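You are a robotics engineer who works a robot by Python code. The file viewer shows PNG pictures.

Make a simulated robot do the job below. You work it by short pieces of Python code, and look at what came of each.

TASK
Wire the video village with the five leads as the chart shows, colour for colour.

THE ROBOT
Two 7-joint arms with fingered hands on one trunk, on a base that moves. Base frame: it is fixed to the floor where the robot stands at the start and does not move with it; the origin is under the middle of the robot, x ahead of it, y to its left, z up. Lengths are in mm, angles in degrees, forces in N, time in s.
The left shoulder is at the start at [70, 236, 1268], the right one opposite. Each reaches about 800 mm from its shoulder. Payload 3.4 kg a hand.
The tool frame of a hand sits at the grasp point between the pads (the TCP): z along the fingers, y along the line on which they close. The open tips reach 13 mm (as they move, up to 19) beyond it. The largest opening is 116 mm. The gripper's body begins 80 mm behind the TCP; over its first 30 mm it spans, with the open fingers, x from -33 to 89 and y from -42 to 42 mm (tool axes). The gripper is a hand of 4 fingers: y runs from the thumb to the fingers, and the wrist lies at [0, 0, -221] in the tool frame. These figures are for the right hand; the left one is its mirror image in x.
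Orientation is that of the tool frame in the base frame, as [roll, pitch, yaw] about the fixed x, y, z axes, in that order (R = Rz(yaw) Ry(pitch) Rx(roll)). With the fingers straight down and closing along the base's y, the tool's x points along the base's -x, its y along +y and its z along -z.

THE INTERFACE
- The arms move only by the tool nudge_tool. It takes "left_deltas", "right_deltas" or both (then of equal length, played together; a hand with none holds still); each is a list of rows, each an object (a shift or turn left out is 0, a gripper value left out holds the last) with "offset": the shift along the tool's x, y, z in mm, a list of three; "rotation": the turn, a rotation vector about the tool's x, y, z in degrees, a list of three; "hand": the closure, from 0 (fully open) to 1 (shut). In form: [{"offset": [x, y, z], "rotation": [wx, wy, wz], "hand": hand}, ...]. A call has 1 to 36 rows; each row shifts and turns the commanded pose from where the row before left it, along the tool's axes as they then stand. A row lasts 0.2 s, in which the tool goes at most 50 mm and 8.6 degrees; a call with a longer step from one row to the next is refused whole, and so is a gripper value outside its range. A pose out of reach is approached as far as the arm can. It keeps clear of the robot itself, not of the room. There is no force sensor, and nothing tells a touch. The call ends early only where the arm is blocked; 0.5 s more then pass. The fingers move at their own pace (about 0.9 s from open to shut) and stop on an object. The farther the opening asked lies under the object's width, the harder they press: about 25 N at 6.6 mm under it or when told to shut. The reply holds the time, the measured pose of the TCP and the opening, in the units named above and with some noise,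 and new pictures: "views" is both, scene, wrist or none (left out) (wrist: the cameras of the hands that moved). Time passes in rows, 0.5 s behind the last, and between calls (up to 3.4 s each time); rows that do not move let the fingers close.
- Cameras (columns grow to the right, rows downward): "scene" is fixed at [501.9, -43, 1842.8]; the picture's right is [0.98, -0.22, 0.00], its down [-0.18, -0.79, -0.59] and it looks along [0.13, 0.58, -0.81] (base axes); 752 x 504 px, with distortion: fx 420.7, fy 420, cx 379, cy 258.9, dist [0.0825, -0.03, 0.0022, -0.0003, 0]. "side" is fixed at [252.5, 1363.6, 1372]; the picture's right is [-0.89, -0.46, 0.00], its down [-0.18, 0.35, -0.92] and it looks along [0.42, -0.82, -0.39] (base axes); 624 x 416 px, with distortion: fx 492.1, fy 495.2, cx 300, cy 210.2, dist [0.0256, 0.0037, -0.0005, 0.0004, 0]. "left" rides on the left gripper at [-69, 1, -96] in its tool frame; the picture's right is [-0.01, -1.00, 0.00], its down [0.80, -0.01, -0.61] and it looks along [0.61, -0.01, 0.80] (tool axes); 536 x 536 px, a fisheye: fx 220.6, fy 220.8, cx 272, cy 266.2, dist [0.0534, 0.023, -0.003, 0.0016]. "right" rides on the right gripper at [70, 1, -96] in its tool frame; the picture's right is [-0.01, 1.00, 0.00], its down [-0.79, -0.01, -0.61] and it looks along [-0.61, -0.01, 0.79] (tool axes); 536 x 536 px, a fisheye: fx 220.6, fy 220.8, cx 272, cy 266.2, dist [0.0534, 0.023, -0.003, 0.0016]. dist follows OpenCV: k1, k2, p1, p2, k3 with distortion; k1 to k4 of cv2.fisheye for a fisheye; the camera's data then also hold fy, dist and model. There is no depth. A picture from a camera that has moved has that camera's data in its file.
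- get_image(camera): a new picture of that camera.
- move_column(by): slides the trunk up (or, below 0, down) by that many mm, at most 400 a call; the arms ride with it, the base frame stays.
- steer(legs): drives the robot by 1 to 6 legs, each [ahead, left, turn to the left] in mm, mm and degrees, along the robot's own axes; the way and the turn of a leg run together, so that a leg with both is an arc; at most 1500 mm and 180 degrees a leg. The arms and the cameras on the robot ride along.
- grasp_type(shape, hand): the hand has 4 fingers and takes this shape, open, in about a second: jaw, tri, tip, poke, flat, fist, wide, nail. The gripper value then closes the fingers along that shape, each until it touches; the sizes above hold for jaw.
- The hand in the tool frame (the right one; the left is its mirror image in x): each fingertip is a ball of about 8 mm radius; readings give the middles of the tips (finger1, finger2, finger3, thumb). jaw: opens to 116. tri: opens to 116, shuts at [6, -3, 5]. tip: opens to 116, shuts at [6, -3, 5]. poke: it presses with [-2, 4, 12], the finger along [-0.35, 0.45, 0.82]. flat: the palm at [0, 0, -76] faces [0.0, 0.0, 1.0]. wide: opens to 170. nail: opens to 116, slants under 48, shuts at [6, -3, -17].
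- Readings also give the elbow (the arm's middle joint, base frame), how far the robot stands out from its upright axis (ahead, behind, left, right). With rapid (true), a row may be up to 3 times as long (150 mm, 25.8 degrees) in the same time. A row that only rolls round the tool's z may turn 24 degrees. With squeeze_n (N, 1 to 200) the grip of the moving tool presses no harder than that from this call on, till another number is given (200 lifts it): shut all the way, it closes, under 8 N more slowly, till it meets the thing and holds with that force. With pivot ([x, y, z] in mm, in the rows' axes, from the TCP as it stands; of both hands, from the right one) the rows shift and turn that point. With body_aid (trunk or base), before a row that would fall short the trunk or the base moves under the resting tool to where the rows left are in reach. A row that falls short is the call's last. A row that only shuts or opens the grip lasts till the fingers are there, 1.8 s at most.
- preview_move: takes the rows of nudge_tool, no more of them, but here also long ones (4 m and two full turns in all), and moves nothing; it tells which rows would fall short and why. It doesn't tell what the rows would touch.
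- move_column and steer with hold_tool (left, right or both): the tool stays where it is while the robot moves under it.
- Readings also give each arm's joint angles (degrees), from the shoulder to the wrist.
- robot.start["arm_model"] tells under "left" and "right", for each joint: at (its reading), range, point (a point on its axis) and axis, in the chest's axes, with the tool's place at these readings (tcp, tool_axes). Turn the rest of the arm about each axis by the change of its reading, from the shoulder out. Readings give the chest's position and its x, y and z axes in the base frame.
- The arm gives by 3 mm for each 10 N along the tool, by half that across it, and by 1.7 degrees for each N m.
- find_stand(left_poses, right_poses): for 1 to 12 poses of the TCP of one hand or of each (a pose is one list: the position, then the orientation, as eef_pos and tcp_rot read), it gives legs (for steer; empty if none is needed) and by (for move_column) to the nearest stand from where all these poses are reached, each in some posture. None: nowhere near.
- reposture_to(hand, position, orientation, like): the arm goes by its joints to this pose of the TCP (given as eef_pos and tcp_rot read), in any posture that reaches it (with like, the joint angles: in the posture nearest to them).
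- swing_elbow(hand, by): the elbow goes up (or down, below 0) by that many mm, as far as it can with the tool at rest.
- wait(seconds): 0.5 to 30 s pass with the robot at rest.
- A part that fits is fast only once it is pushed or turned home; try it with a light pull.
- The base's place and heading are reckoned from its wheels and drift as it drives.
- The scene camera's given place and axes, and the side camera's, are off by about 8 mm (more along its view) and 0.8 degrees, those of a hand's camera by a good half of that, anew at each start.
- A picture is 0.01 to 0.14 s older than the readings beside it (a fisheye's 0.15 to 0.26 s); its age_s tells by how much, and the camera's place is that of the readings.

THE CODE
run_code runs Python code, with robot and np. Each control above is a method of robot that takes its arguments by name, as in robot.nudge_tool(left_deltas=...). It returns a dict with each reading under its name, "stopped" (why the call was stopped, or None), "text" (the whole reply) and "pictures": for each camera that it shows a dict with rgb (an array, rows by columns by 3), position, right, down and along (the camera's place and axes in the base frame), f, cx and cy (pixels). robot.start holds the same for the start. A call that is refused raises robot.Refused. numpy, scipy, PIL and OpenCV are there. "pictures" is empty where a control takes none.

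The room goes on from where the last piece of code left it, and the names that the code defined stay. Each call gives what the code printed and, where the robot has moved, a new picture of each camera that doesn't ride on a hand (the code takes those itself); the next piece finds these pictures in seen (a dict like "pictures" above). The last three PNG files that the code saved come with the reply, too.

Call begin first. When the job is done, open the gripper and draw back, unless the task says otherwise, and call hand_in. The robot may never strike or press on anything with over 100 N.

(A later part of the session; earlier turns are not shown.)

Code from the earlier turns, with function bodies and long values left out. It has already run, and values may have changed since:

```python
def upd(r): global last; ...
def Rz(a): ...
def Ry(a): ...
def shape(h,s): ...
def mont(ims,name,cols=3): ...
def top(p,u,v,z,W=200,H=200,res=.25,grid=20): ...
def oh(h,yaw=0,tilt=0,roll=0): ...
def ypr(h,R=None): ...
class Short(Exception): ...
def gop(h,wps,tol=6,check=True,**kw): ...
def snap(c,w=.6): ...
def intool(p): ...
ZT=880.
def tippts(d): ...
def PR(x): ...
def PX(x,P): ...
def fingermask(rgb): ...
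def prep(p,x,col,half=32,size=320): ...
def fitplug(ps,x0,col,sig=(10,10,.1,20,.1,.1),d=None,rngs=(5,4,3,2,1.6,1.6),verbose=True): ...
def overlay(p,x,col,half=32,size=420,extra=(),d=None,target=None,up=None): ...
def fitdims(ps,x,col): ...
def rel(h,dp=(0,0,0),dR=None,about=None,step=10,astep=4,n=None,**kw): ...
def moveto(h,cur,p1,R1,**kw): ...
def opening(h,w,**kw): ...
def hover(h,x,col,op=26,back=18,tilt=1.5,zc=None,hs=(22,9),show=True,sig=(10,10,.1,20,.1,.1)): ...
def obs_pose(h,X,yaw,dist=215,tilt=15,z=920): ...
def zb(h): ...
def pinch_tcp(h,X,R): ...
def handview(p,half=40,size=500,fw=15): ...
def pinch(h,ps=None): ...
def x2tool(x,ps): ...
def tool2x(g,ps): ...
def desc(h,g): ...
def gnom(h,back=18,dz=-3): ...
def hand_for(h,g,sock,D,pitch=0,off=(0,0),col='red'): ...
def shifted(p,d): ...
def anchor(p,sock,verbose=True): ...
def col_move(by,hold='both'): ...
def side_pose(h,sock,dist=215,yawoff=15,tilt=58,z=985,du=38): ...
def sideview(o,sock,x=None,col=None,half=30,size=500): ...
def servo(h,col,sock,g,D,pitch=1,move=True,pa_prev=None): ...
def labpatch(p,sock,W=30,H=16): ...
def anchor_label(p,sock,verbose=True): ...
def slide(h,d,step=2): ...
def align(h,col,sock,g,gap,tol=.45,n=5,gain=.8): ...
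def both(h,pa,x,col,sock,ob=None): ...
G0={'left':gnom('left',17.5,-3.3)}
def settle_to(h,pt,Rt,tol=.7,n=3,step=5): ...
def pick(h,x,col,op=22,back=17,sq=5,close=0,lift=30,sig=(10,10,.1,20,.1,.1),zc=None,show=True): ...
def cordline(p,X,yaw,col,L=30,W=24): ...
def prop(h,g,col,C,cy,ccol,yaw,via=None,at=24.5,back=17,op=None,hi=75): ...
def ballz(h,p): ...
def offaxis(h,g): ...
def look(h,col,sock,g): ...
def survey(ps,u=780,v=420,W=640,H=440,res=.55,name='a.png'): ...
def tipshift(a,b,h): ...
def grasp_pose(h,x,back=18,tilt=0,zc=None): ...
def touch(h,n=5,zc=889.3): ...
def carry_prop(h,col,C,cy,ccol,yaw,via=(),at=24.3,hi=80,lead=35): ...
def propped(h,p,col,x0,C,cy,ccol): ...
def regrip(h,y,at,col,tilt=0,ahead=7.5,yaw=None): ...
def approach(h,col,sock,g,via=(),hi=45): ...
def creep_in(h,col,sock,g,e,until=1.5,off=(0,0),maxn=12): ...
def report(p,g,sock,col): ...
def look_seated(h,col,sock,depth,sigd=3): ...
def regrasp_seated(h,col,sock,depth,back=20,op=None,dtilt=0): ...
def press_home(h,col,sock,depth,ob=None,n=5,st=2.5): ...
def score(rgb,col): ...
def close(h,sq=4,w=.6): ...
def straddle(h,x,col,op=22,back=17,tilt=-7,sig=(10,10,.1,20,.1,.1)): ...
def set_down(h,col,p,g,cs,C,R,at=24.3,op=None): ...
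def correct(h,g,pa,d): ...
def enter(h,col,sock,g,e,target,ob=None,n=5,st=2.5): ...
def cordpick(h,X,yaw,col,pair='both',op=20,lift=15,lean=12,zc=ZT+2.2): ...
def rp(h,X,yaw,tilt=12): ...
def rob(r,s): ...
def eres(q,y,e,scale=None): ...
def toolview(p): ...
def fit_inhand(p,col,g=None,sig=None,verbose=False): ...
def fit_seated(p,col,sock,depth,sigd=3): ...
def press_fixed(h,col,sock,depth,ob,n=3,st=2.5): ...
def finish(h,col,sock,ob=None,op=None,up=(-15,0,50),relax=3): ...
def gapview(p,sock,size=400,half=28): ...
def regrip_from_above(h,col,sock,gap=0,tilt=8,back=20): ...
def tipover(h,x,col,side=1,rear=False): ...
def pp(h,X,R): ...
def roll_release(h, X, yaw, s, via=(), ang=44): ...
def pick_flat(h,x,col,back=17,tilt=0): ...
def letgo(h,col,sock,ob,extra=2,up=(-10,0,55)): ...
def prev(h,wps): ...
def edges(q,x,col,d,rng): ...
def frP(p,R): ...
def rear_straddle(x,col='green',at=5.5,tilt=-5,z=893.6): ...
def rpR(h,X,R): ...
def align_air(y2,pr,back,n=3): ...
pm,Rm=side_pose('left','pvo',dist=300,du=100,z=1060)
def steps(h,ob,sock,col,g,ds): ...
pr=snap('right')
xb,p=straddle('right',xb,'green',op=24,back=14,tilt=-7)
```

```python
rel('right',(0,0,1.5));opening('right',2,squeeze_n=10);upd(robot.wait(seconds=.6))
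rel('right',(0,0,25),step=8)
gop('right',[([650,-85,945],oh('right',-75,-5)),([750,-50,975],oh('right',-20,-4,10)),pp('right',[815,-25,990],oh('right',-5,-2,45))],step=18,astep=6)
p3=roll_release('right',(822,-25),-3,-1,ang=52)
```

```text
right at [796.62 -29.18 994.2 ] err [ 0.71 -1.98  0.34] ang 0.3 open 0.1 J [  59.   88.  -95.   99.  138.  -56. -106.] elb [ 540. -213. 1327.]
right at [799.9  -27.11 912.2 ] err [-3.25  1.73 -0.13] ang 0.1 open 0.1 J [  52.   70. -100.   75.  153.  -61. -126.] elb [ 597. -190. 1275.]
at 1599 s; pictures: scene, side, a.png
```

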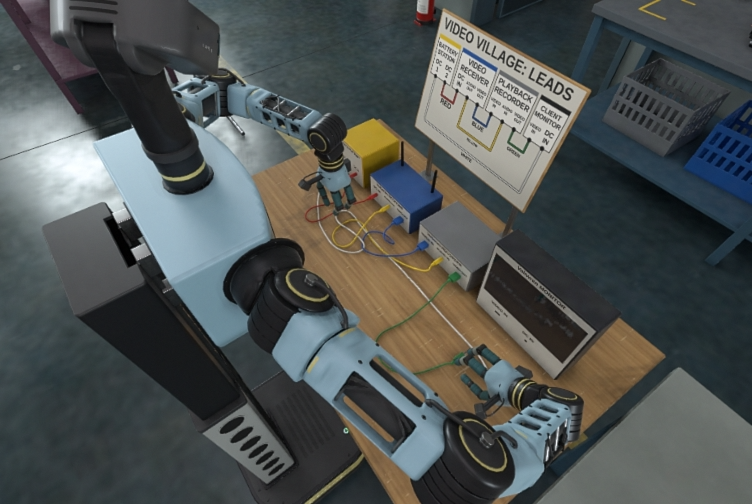

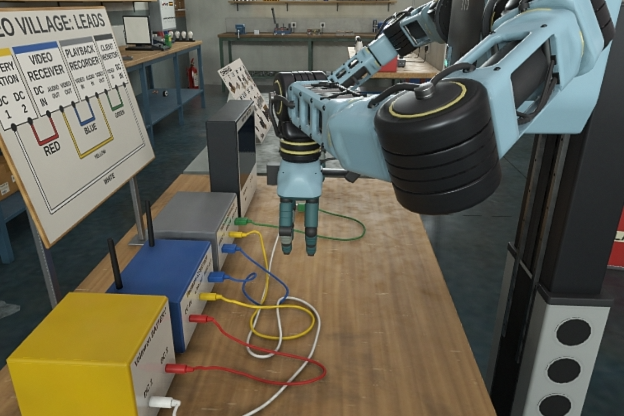

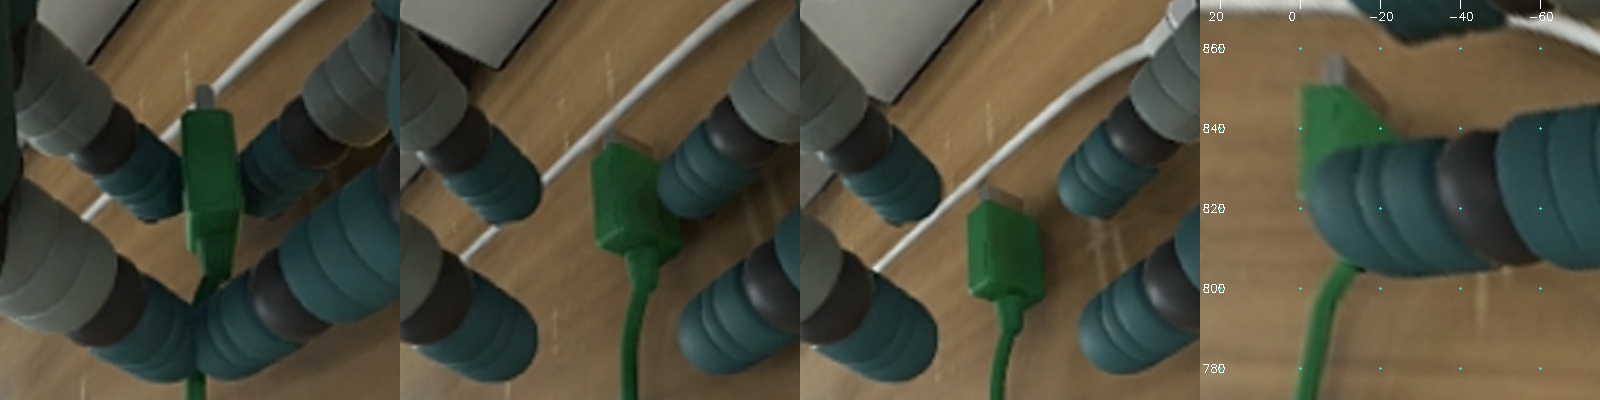

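```python
gop('right',[([790,-40,985],oh('right',-5,-4)),([790,-50,975],oh('right',-50,-4))],quiet=True)
opening('right',116);pr=snap('right')
survey([pr],790,-10,320,300,.4)
xw=fitplug([pr],[861,-118,886,-92,0,0],'white',sig=(10,10,.1,20,.1,.1),rngs=(5,4,3,2,1.6))
```

```text
white fit [ 857.48 -115.44  886.06  -93.97   -0.      0.  ] n [64] rms 0.40 mean -0.36
at 1604 s; pictures: scene, side, a.png
```

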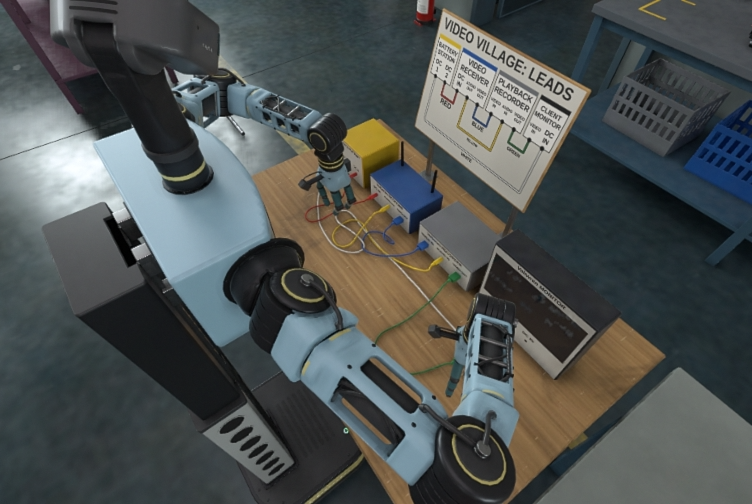

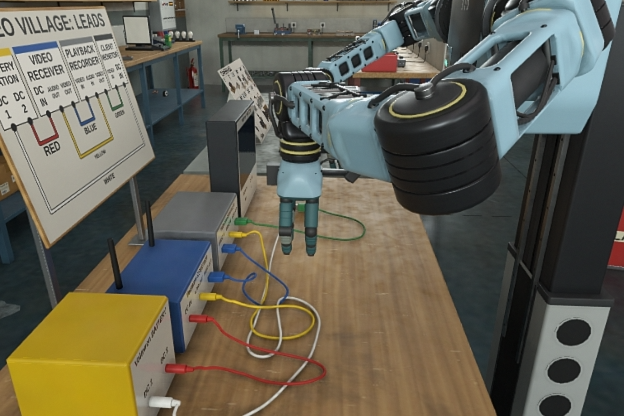

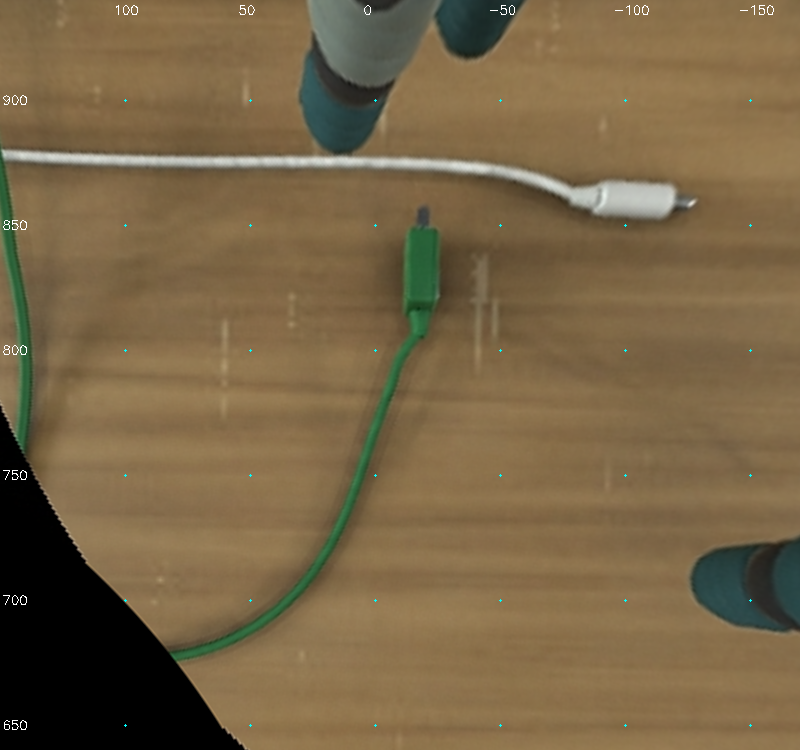

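```python
C,cy=cordline(pr,(742,9),-18,'green',L=24,W=20)
opening('right',40);gop('right',[([850,-90,950],oh('right',-92,-5))],quiet=True)
shape('right','nail');opening('right',26)
xw,p=straddle('right',xw,'white',op=22,back=15,tilt=-7)
```

```text
cord [742.08   9.23 882.2 ] yaw -20.6 w 3.3 ok 96 sd 0.10
white fit [ 857.39 -113.55  886.23  -93.86   -0.     -0.  ] n [62] rms 0.26 mean -0.24
  to grasp [  0.12   2.39 -23.68] ypr [-93.81  -7.04  -0.18]
white fit [ 856.91 -113.93  886.4   -93.71    0.     -0.  ] n [58] rms 0.23 mean -0.19
  to grasp [ 1.78 -0.03 -5.74] ypr [-93.79  -7.07  -0.14]
  touch [890.6 890.3]
white fit [ 857.05 -113.25  886.5   -93.91    0.     -0.01] n [59] rms 0.16 mean -0.13
  pinch in plug frame [-14.5    0.71   2.9 ]
at 1618 s; pictures: scene, side, b.png
```

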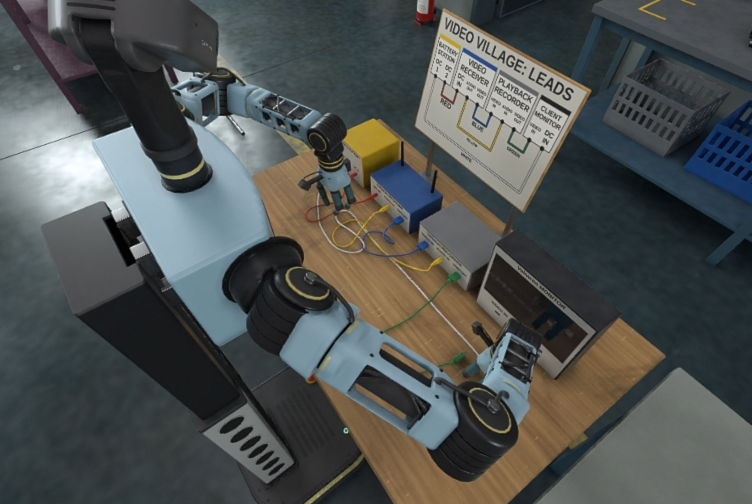

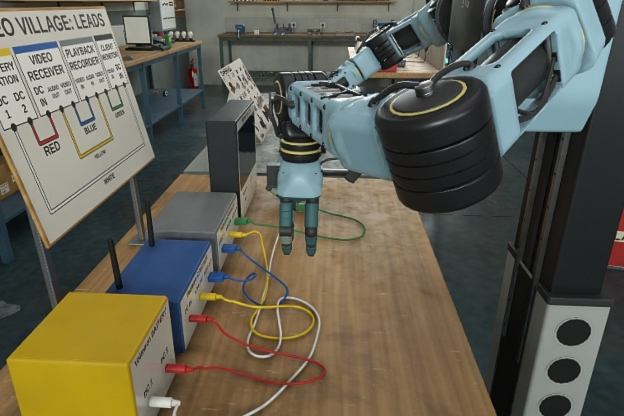

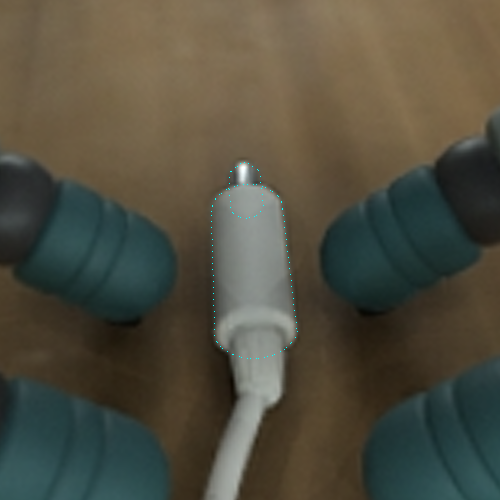

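```python
rel('right',(0,0,-1.5),step=3);p=snap('right',.5);print(ballz('right',p))
rel('right',(0,0,1.5));opening('right',3,squeeze_n=4);upd(robot.wait(seconds=.5))
try:
    p,g,cs,target,R=carry_prop('right','white',C,cy,'green',-110,hi=55,lead=25,at=22,via=[([790,-70,925],oh('right',-105,-7))])
    print(offaxis('right',g),tool2x(g,p['pose']),cs)
    mont([overlay(p,tool2x(g,p['pose']),'white',40,500,extra=[C])],'a.png')
except Short as ex: print(ex)
```

```text
889.3080908428097
  cord [729.54  15.66 882.2 ] yaw -22.6 w 4.6 ok 56 sd 0.19
  cord [755.31   4.64 882.2 ] yaw -23.7 w 4.0 ok 56 sd 0.07
[-13.95   0.18   2.88] [ 735.64  -11.03  895.06 -110.65   -1.03    0.4 ] [array([729.54,  15.66, 882.2 ]), array([755.31,   4.64, 882.2 ])]
at 1625 s; pictures: scene, side, a.png
```

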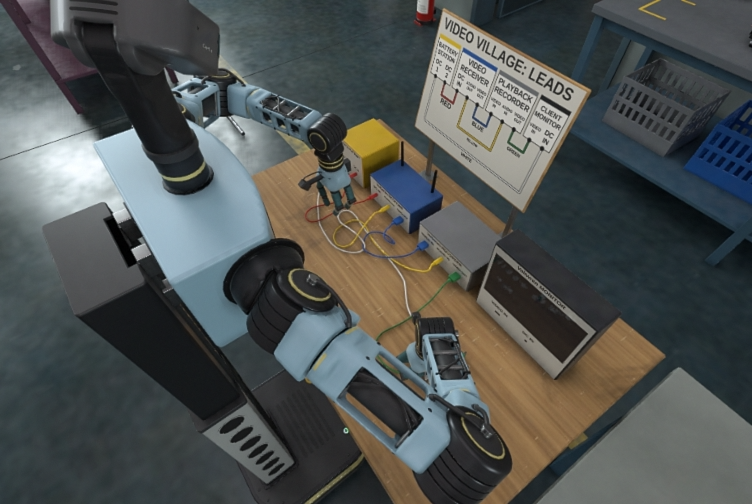

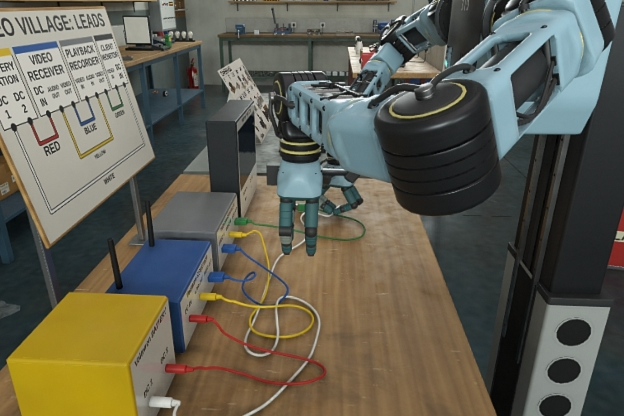

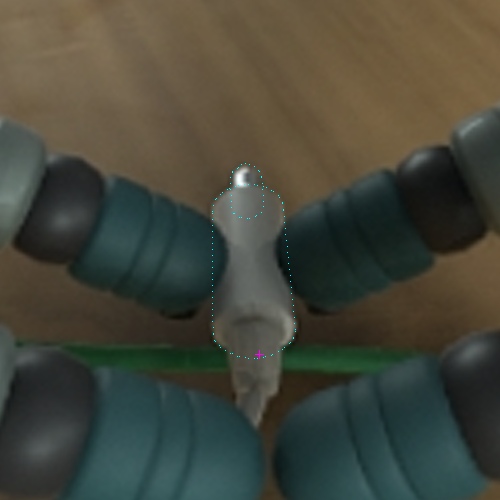

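```python
y2,at2,C2=set_down('right','white',p,g,cs,C,R,at=21.5)
print(y2)
```

```text
set down by [ 0.25  0.67 -4.45]
white fit [ 743.71    7.6   903.48 -100.    -10.66    0.39] n [39] rms 0.75 mean -0.09
  cord 1.9 behind the face
[ 743.71    7.6   903.48 -100.    -10.66    0.39]
at 1627 s; pictures: scene, side, a.png
```

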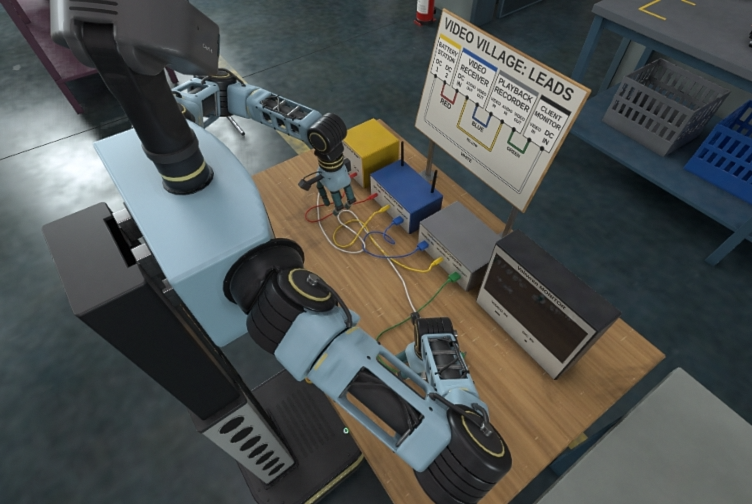

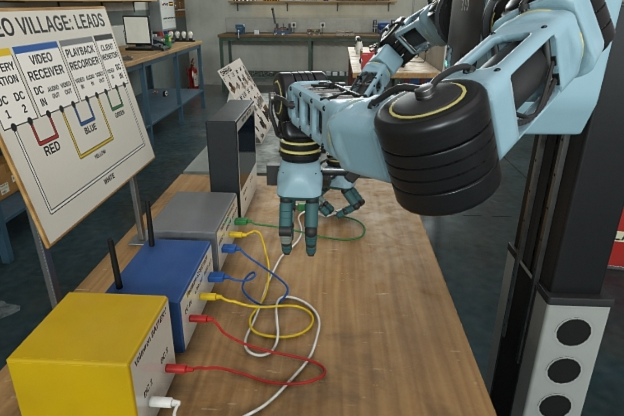

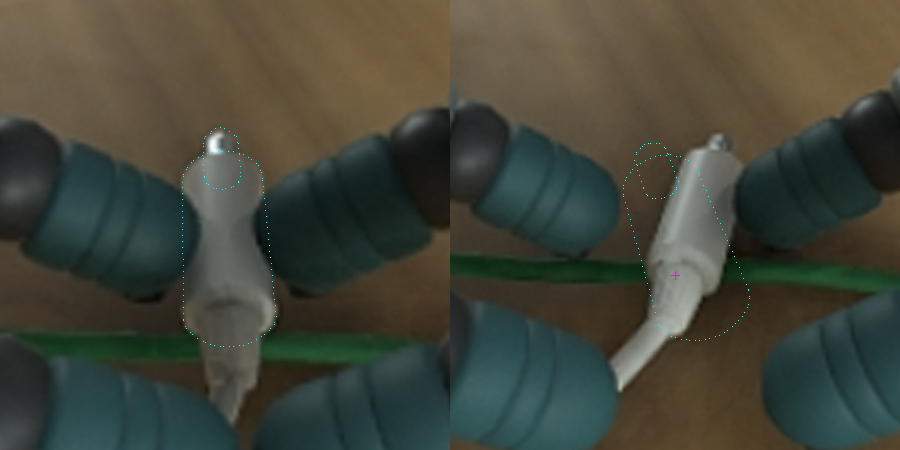

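```python
p2=snap('right',0)
y2=fitplug([p2],[730,-8,886.3,-127,-10,0],'white',sig=(5,5,.2,10,4,.1),rngs=(3,2.5,2,1.6,1.6))
cs=[cordline(p2,C+Rz(cy)[:,0]*s*14,cy,'green',L=12,W=16)[0] for s in(-1,1)]
ax=PR(y2)[:,0];dd=cs[1]-cs[0];nn=np.array([-dd[1],dd[0],0]);at2=((y2[:3]-cs[0])@nn)/(ax@nn);print(at2,offaxis('right',x2tool(y2,p2['pose'])))
mont([overlay(p2,y2,'white',32,500,extra=cs)],'a.png')
```

```text
white fit [ 728.53   -4.83  889.06 -125.94   -5.09    0.  ] n [41] rms 0.21 mean -0.15
  cord [729.23  14.84 882.2 ] yaw -21.1 w 4.8 ok 44 sd 0.24
  cord [755.12   4.14 882.2 ] yaw -24.3 w 4.1 ok 48 sd 0.17
19.046763473875597 [-13.97   3.82   4.24]
at 1627 s; pictures: a.png
```

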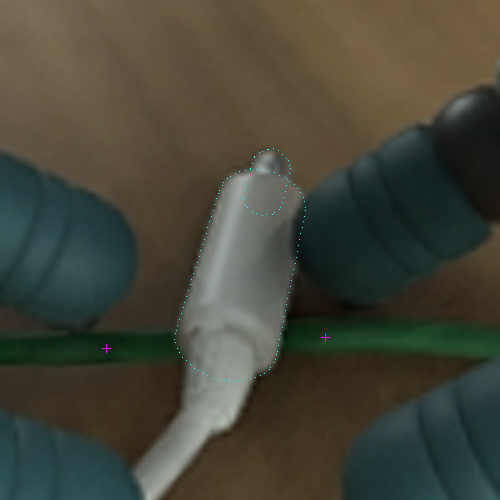

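```python
p=regrip('right',y2,21,'white',tilt=0,yaw=-116)
y=fitplug([p],y2,'white',sig=(3,3,1,10,3,.1),rngs=(3,2.5,2,1.6));g=x2tool(y,p['pose']);print(offaxis('right',g))
mont([overlay(p,y,'white',32,500)],'a.png')
```

```text
touch [891.7 890.9 891.1 890.8 890.6]
white fit [ 726.06   -0.5   895.1  -127.16    6.41   -0.  ] n [43] rms 0.19 mean -0.03
[-11.41   3.62  -4.55]
at 1635 s; pictures: scene, side, a.png
```

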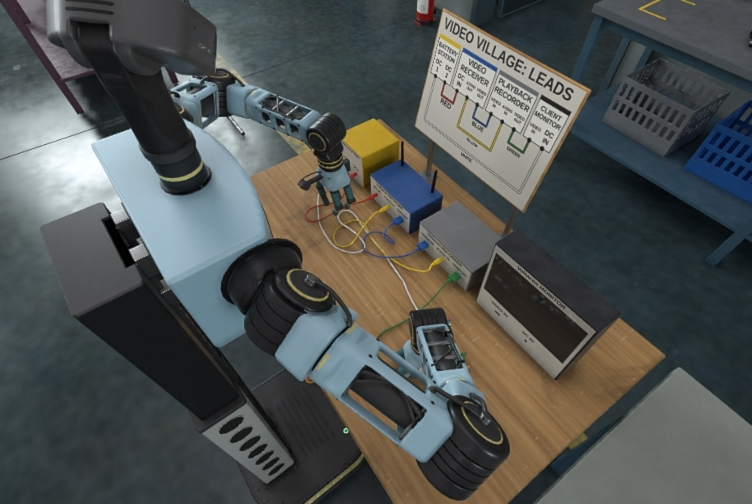

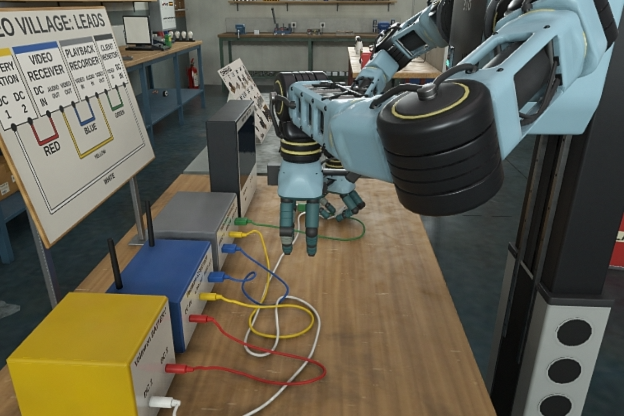

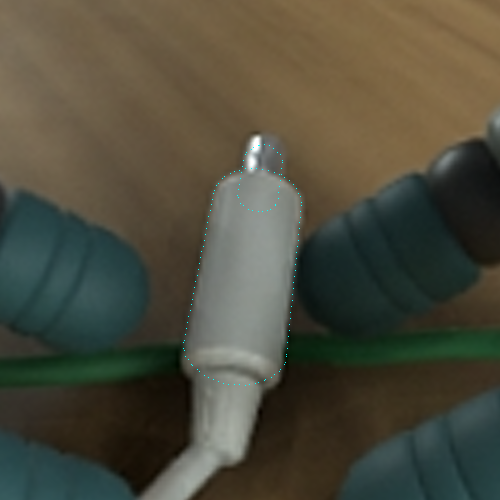

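```python
rel('right',(0,0,10),step=3);rel('right',(0,0,0),Rz(-116)@Ry(8)@Rz(116),about=pinch('right'))
p=snap('right',.5);y=fitplug([p],y2,'white',sig=(3,3,1,10,5,.1),rngs=(3,2.5,2,1.6));a=overlay(p,y,'white',32,500)
X=PX(y,(-12,0,0));R=oh('right',-118,-8);moveto('right',p['pose'],*pp('right',[X[0],X[1],891.3],R),step=3);p=touch('right',n=2)
y=fitplug([p],y,'white',sig=(3,3,1,10,5,.1),rngs=(3,2.5,2,1.6));g=x2tool(y,p['pose']);print(offaxis('right',g))
mont([a,overlay(p,y,'white',32,500)],'a.png')
```

```text
white fit [ 732.8    -8.6   891.06 -117.64   -2.5     0.  ] n [43] rms 0.06 mean -0.02
  touch [891.3 890.1]
white fit [ 732.01   -9.35  894.31 -124.49    1.34   -0.  ] n [53] rms 0.12 mean -0.02
[-11.6   -0.27  -3.91]
at 1642 s; pictures: scene, side, a.png
```

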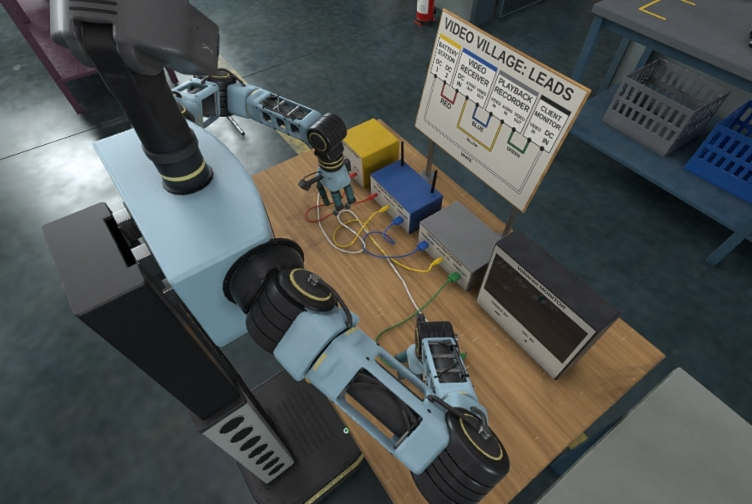

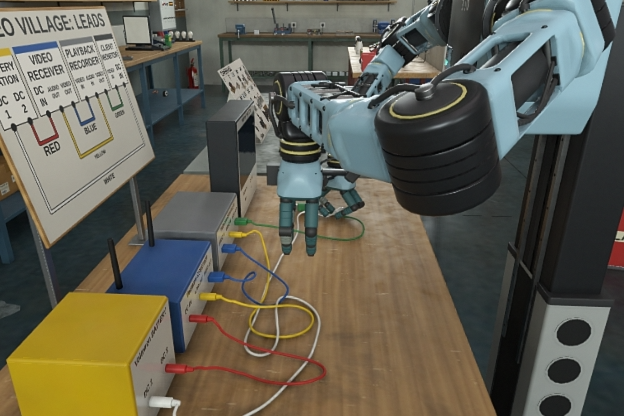

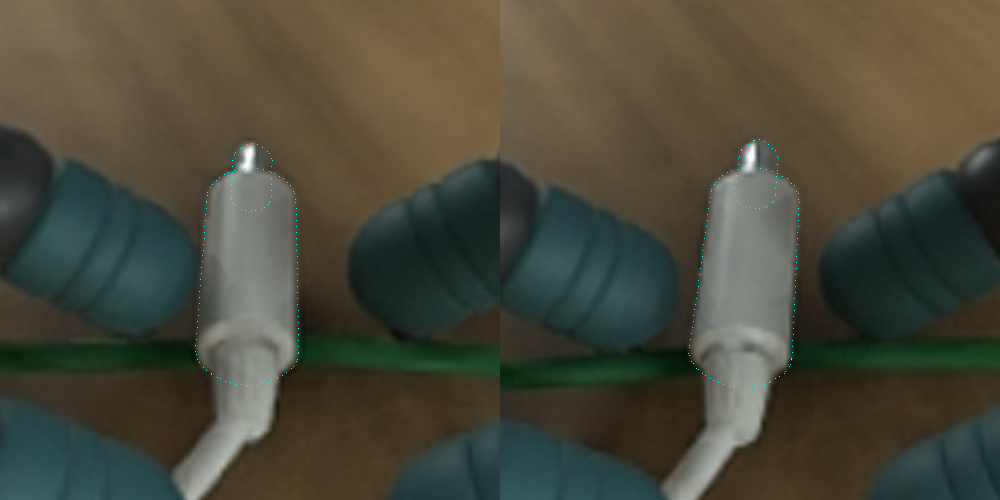

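```python
y0=y.copy();y0[2]=891;y0[:2]+=Rz(y[3])[:2,0]*3
y=fitplug([p],y0,'white',sig=(3,3,.05,10,5,.1),rngs=(2,1.6));g=x2tool(y,p['pose']);G0['right']=(g[0]*[1,0,1],g[1]);print(offaxis('right',g))
C,cy=cordline(pr,(707,29),-42,'green',L=20,W=20)
rel('right',(0,0,1.0));opening('right',3.7,squeeze_n=5);upd(robot.wait(seconds=.5))
try:
    p,g,cs,target,R=carry_prop('right','white',C,cy,'green',-135,hi=15,at=24)
    print(offaxis('right',g),tool2x(g,p['pose']),cs)
    mont([overlay(p,tool2x(g,p['pose']),'white',40,500,extra=[C])],'a.png')
except Short as ex: print(ex)
```

```text
white fit [ 730.31  -12.11  891.03 -124.58   -0.19   -0.01] n [58] rms 0.31 mean -0.27
[-14.74  -0.46  -0.95]
  cord [706.78  28.76 882.2 ] yaw -40.2 w 3.4 ok 80 sd 0.19
  cord [698.16  40.25 882.2 ] yaw -46.9 w 4.5 ok 48 sd 0.18
  cord [718.74  21.22 882.2 ] yaw -37.9 w 4.0 ok 47 sd 0.18
[-14.34   0.22  -1.04] [ 691.08   12.08  900.85 -129.59    4.14    1.01] [array([698.16,  40.25, 882.2 ]), array([718.74,  21.22, 882.2 ])]
at 1647 s; pictures: scene, side, a.png
```

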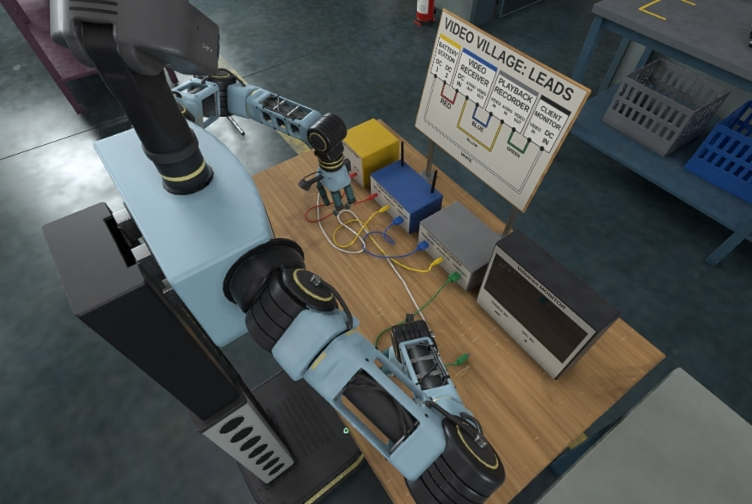

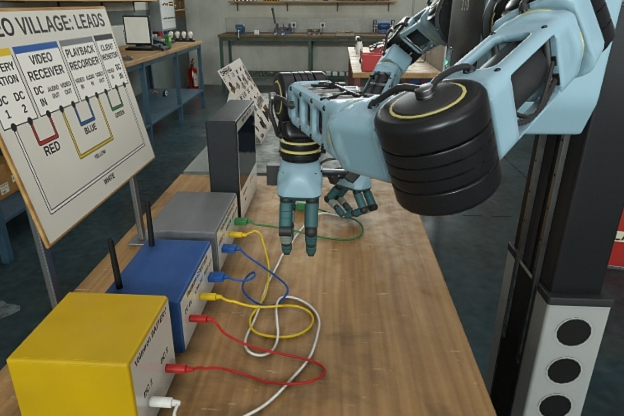

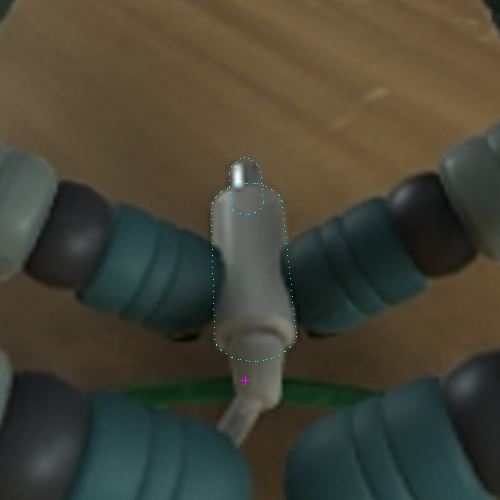

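```python
ax=Rz(ypr('right',R)[0])[:,0];Cc=C+ax*(np.mean([(c-C)@ax for c in cs])+1.2)
y=tool2x(g,p['pose']);d=ax*((Cc-y[:3])@ax+25);d[2]=ZT+4.4+6+.6-PX(y,(-25,0,0))[2];print(d)
rel('right',d*[1,1,0]);rel('right',d*[0,0,1],step=3)
opening('right',18);p2=snap('right',.5)
y0=y.copy();y0[:2]+=d[:2];y0[2]=886.3;y0[4]=-9
y2=fitplug([p2],y0,'white',sig=(5,5,.05,10,4,.1),rngs=(3,2.5,2,1.6));print((y2[:3]-Cc)@ax)
mont([overlay(p2,y2,'white',32,500,extra=[Cc]),handview(p2,70,500)],'a.png')
```

```text
[-0.48 -0.56 -8.04]
white fit [ 686.35    7.2   886.32 -134.51   -1.07    1.01] n [47] rms 0.40 mean -0.32
31.045558562515776
at 1651 s; pictures: scene, side, a.png
```

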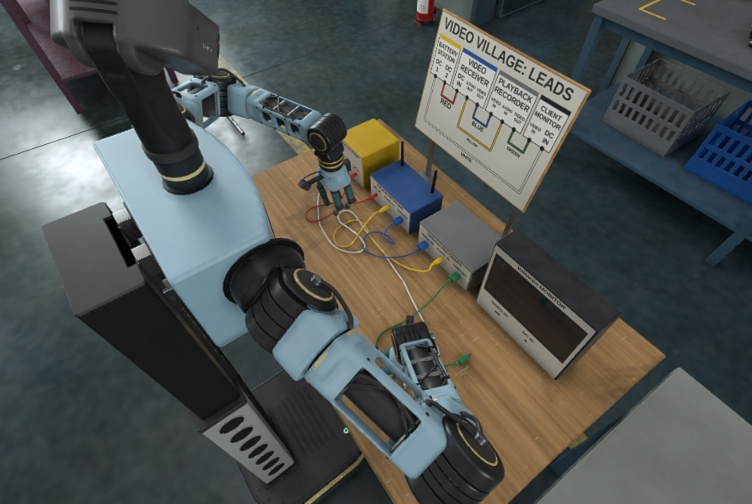

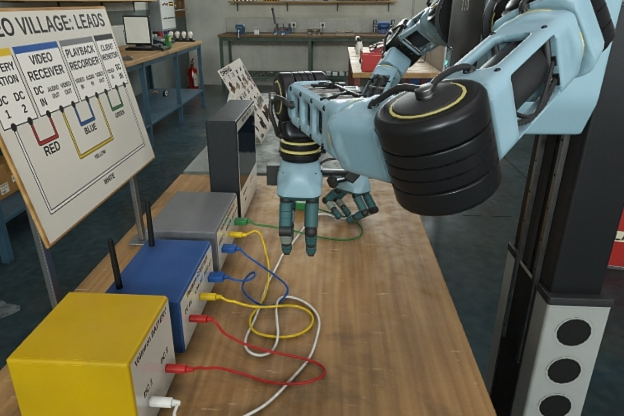

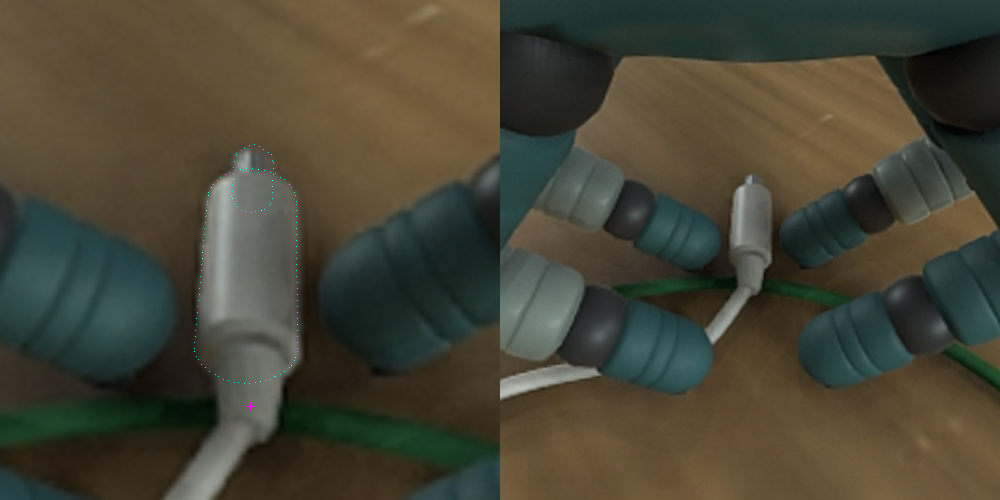

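```python
opening('right',24);rel('right',(0,0,70),step=12);opening('right',116)
pr=snap('right');survey([pr],770,70,320,300,.4)
```

```text
at 1655 s; pictures: scene, side, a.png
```

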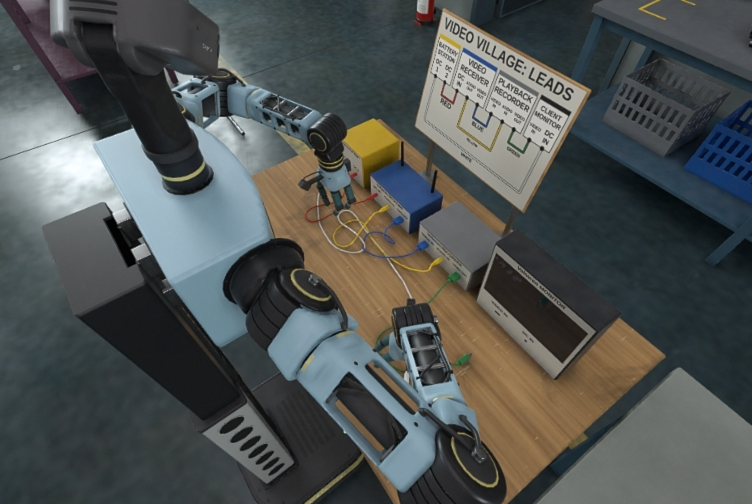

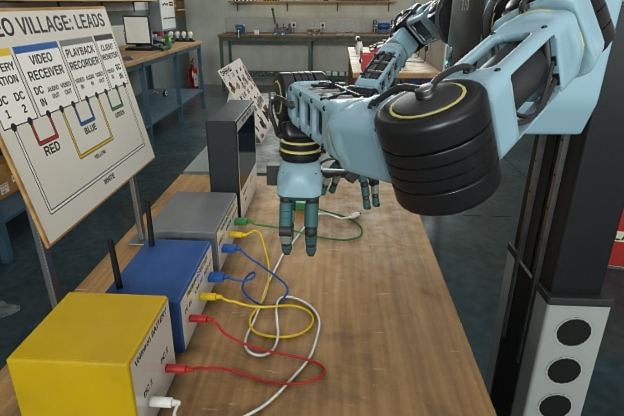

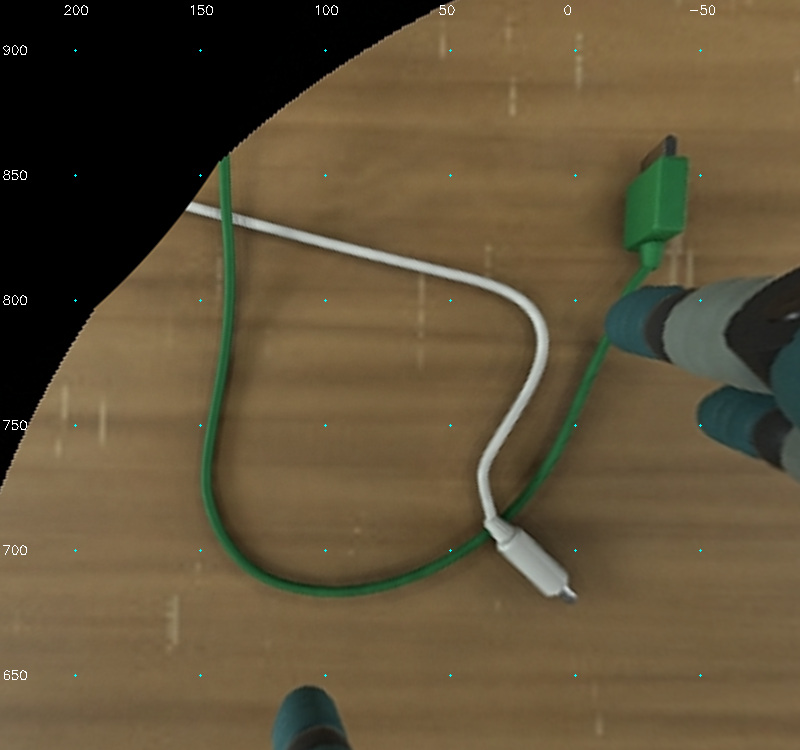

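```python
C,cy=cordline(pr,(684,90),-86,'green',L=24,W=20)
opening('right',26)
prev('right',[pp('right',[695,20,895],oh('right',-135,-7)),pp('right',[690,80,920],oh('right',-175,-7)),pp('right',[677,90,889],oh('right',-180,0))])
xw=fitplug([pr],[687,7,886.3,-135,-3,0],'white',sig=(10,10,.05,20,1,.1),rngs=(4,3,2,1.6))
xw,p=straddle('right',xw,'white',op=20,back=17,tilt=-9,sig=(10,10,.05,20,1,.1))
```

```text
cord [683.82  89.99 882.2 ] yaw -85.2 w 3.7 ok 96 sd 0.30
4 every row is in reach
right fingertips at the last pose, as now bent (base frame): [[631.0, 344.0, 888.0], [596.0, 329.0, 889.0], [580.0, 368.0, 889.0], [615.0, 383.0, 889.0]]
white fit [ 687.54    8.73  886.32 -133.66   -3.12    0.  ] n [62] rms 0.49 mean -0.46
white fit [ 687.63    8.72  886.34 -133.31   -3.22   -0.  ] n [59] rms 0.41 mean -0.39
  to grasp [  0.98   1.01 -21.12] ypr [-133.57   -8.97    0.36]
white fit [ 687.95    9.23  886.37 -133.31   -3.1    -0.  ] n [55] rms 0.34 mean -0.31
  to grasp [-0.12 -0.59 -5.81] ypr [-133.49   -8.98   -0.21]
  touch [890.8 888.9 889. ]
white fit [ 688.32    8.05  886.39 -133.04   -3.43   -0.01] n [46] rms 0.42 mean -0.37
  pinch in plug frame [-16.84  -0.03   2.01]
at 1664 s; pictures: scene, side, b.png
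```

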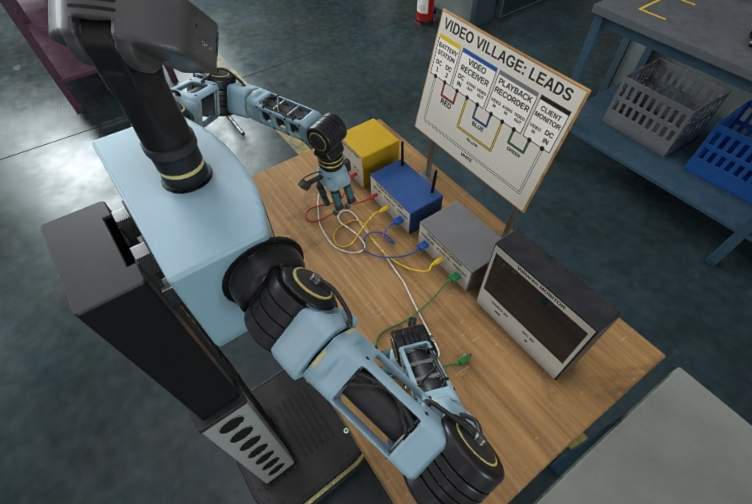

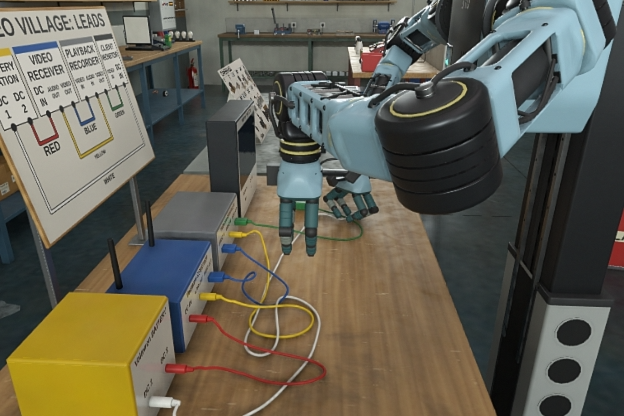

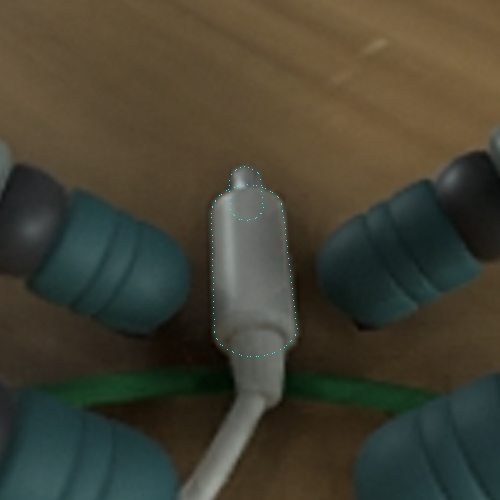

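```python
_edges_w=edges if '_edges_w' not in globals() else _edges_w
WB={'b':.3}
def edges(q,x,col,d,rng):
    e=_edges_w(q,x,col,d,rng)
    return [(a[0],a[1],a[2]-a[1]*WB['b']*a[3],a[3],a[4]) for a in e] if col=='white' else e
rel('right',(0,0,1.5));opening('right',3.3,squeeze_n=4);upd(robot.wait(seconds=.5))
try:
    p,g,cs,target,R=carry_prop('right','white',C,cy,'green',-178,hi=15,at=23)
    y=tool2x(g,p['pose']);print(offaxis('right',g),y,cs)
    mont([overlay(p,y,'white',40,500,extra=[C]),handview(p,70,500)],'a.png')
except Short as ex: print(ex)
```

```text
cord [681.79 103.87 882.2 ] yaw -98.9 w 4.4 ok 56 sd 0.19
  cord [682.65  75.84 882.2 ] yaw -80.2 w 3.4 ok 42 sd 0.10
[-15.41   0.11   2.15] [ 663.     87.89  898.07 -172.33   -3.5     0.24] [array([681.79, 103.87, 882.2 ]), array([682.65,  75.84, 882.2 ])]
at 1669 s; pictures: scene, side, a.png
```

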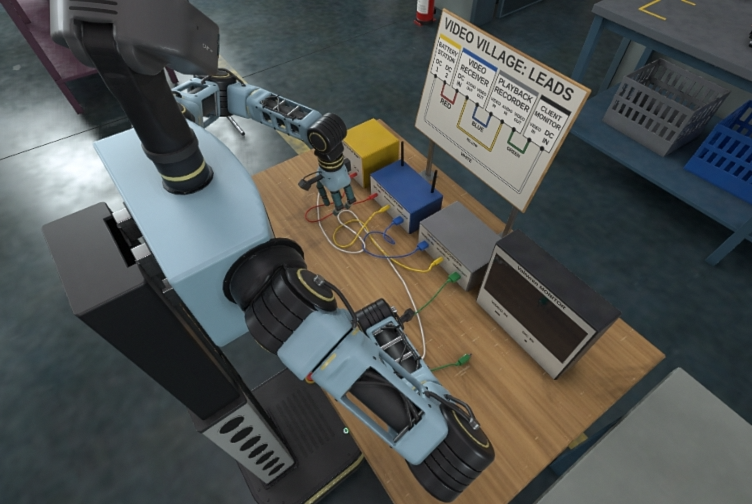

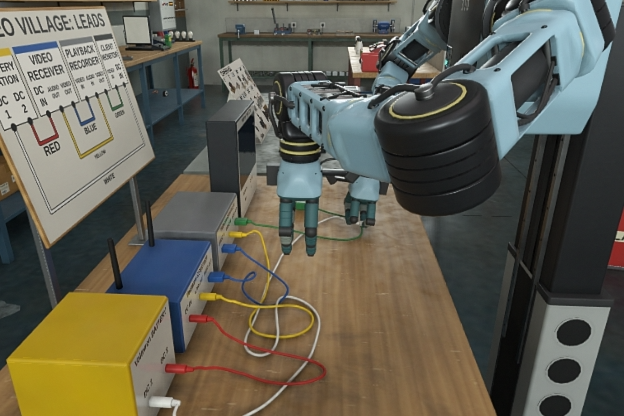

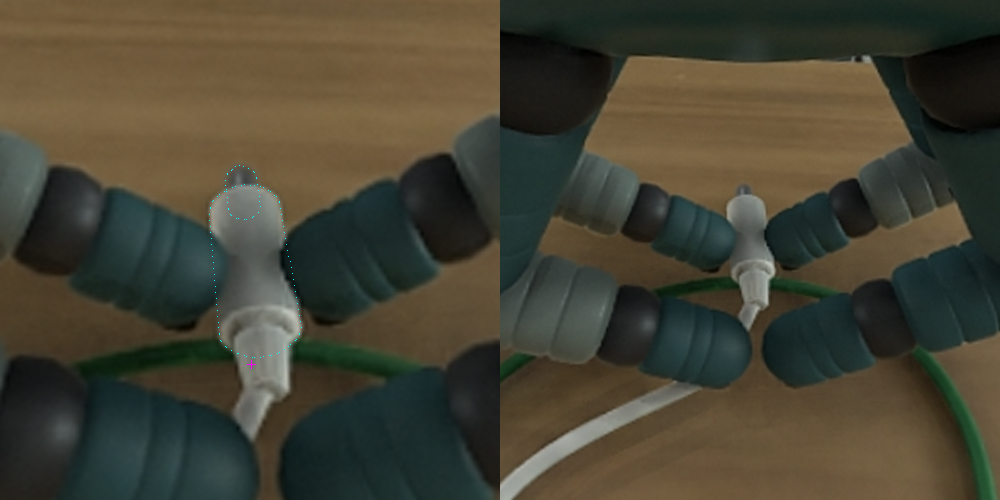

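```python
ax=Rz(-177)[:,0];Cc=np.array([681.,89,882.2])
d=ax*((Cc-y[:3])@ax+22.3);d[2]=ZT+4.4+6+.3-PX(y,(-22,0,0))[2];print(d)
rel('right',d*[1,1,0]);rel('right',d*[0,0,1],step=3)
opening('right',18);p2=snap('right',.5)
y0=y.copy();y0[:2]+=d[:2];y0[2]=886.3;y0[4]=-9
y2=fitplug([p2],y0,'white',sig=(5,5,.3,10,4,.1),rngs=(3,2.5,2,1.6));print((y2[:3]-Cc)@ax)
mont([overlay(p2,y2,'white',32,500,extra=[Cc]),handview(p2,70,500)],'a.png')
```

```text
[-4.26 -0.22 -8.71]
white fit [ 660.17   84.62  886.51 -158.83  -16.4     0.24] n [35] rms 0.80 mean -0.26
21.030436505903985
at 1674 s; pictures: scene, side, a.png
```

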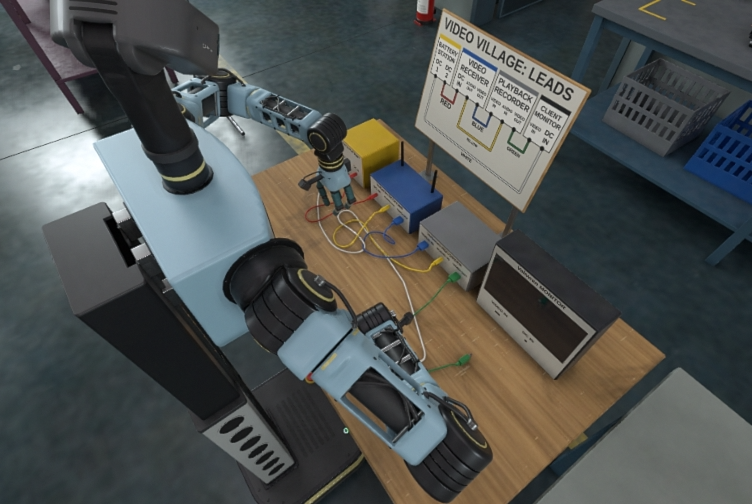

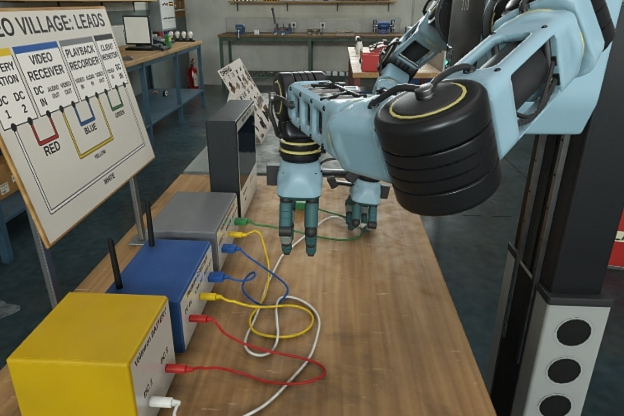

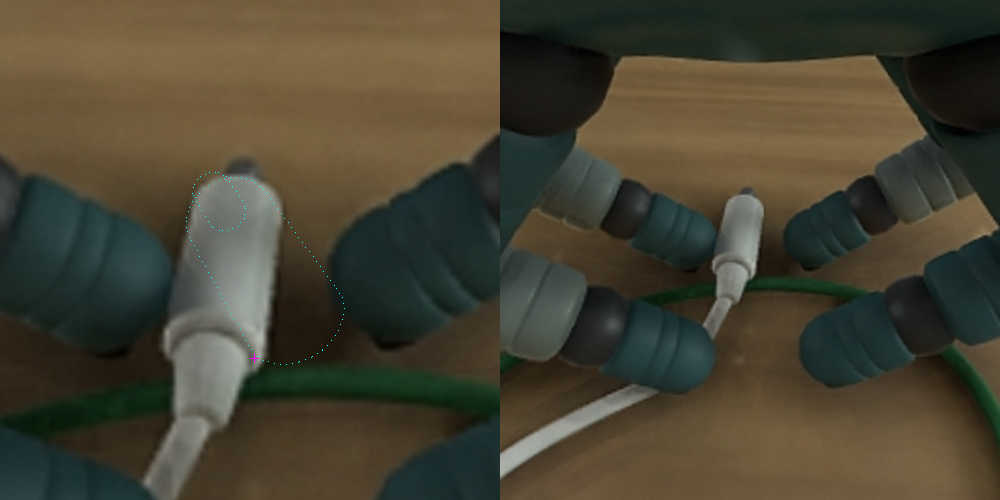

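```python
y2=fitplug([p2],[660,86,886.3,-187,-9,0],'white',sig=(5,5,.05,10,4,.1),rngs=(3,2.5,2,1.6))
cs=[cordline(p2,np.array([685.,v_,882.2]),-90,'green',L=10,W=16)[0] for v_ in(68,96)]
print(offaxis('right',x2tool(y2,p2['pose'])),ballz('right',p2))
mont([overlay(p2,y2,'white',32,500,extra=cs),top(p2,690,80,883,80,80,.16,10)],'a.png')
```

```text
white fit [ 658.43   86.11  886.3  -183.78   -6.85    0.  ] n [38] rms 0.09 mean -0.03
  cord [687.95  68.   882.2 ] yaw -96.2 w 3.9 ok 20 sd 0.20
  cord [684.01  96.   882.2 ] yaw -88.8 w 4.4 ok 40 sd 0.07
[-16.59  -3.16   2.8 ] 891.0582842909362
at 1674 s; pictures: a.png
```

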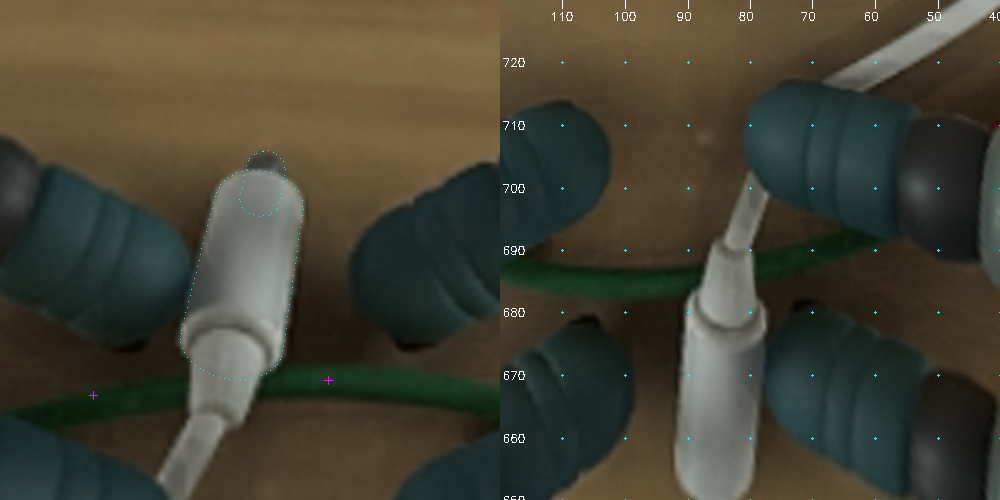

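```python
opening('right',44)
p=snap('right',.5);y=fitplug([p],y2,'white',sig=(5,5,.05,10,3,.1),rngs=(4,3,2,1.6))
X=PX(y,(-18,0,0));R=oh('right',y[3]-2,0)
moveto('right',p['pose'],*pp('right',[X[0],X[1],894],R),step=3);p=snap('right',.5)
moveto('right',p['pose'],*pp('right',[X[0],X[1],891.3],R),step=3);p=touch('right',n=3)
p=shifted(p,np.array([0,0,889.3-ballz('right',p)])) if ballz('right',p)<890 else p
y=fitplug([p],y,'white',sig=(5,5,.05,10,3,.1),rngs=(3,2,1.6));g=x2tool(y,p['pose']);print(offaxis('right',g))
mont([overlay(p,y,'white',32,500),handview(p,70,500)],'a.png')
```

```text
white fit [ 658.8    80.42  886.31 -168.1    10.33   -0.  ] n [43] rms 0.86 mean -0.24
  touch [892.9 893.3 893.2 893. ]
white fit [ 658.73   78.76  886.32 -164.74   15.16   -0.  ] n [42] rms 0.71 mean -0.09
[-15.62  -1.23  11.18]
at 1682 s; pictures: scene, side, a.png
```

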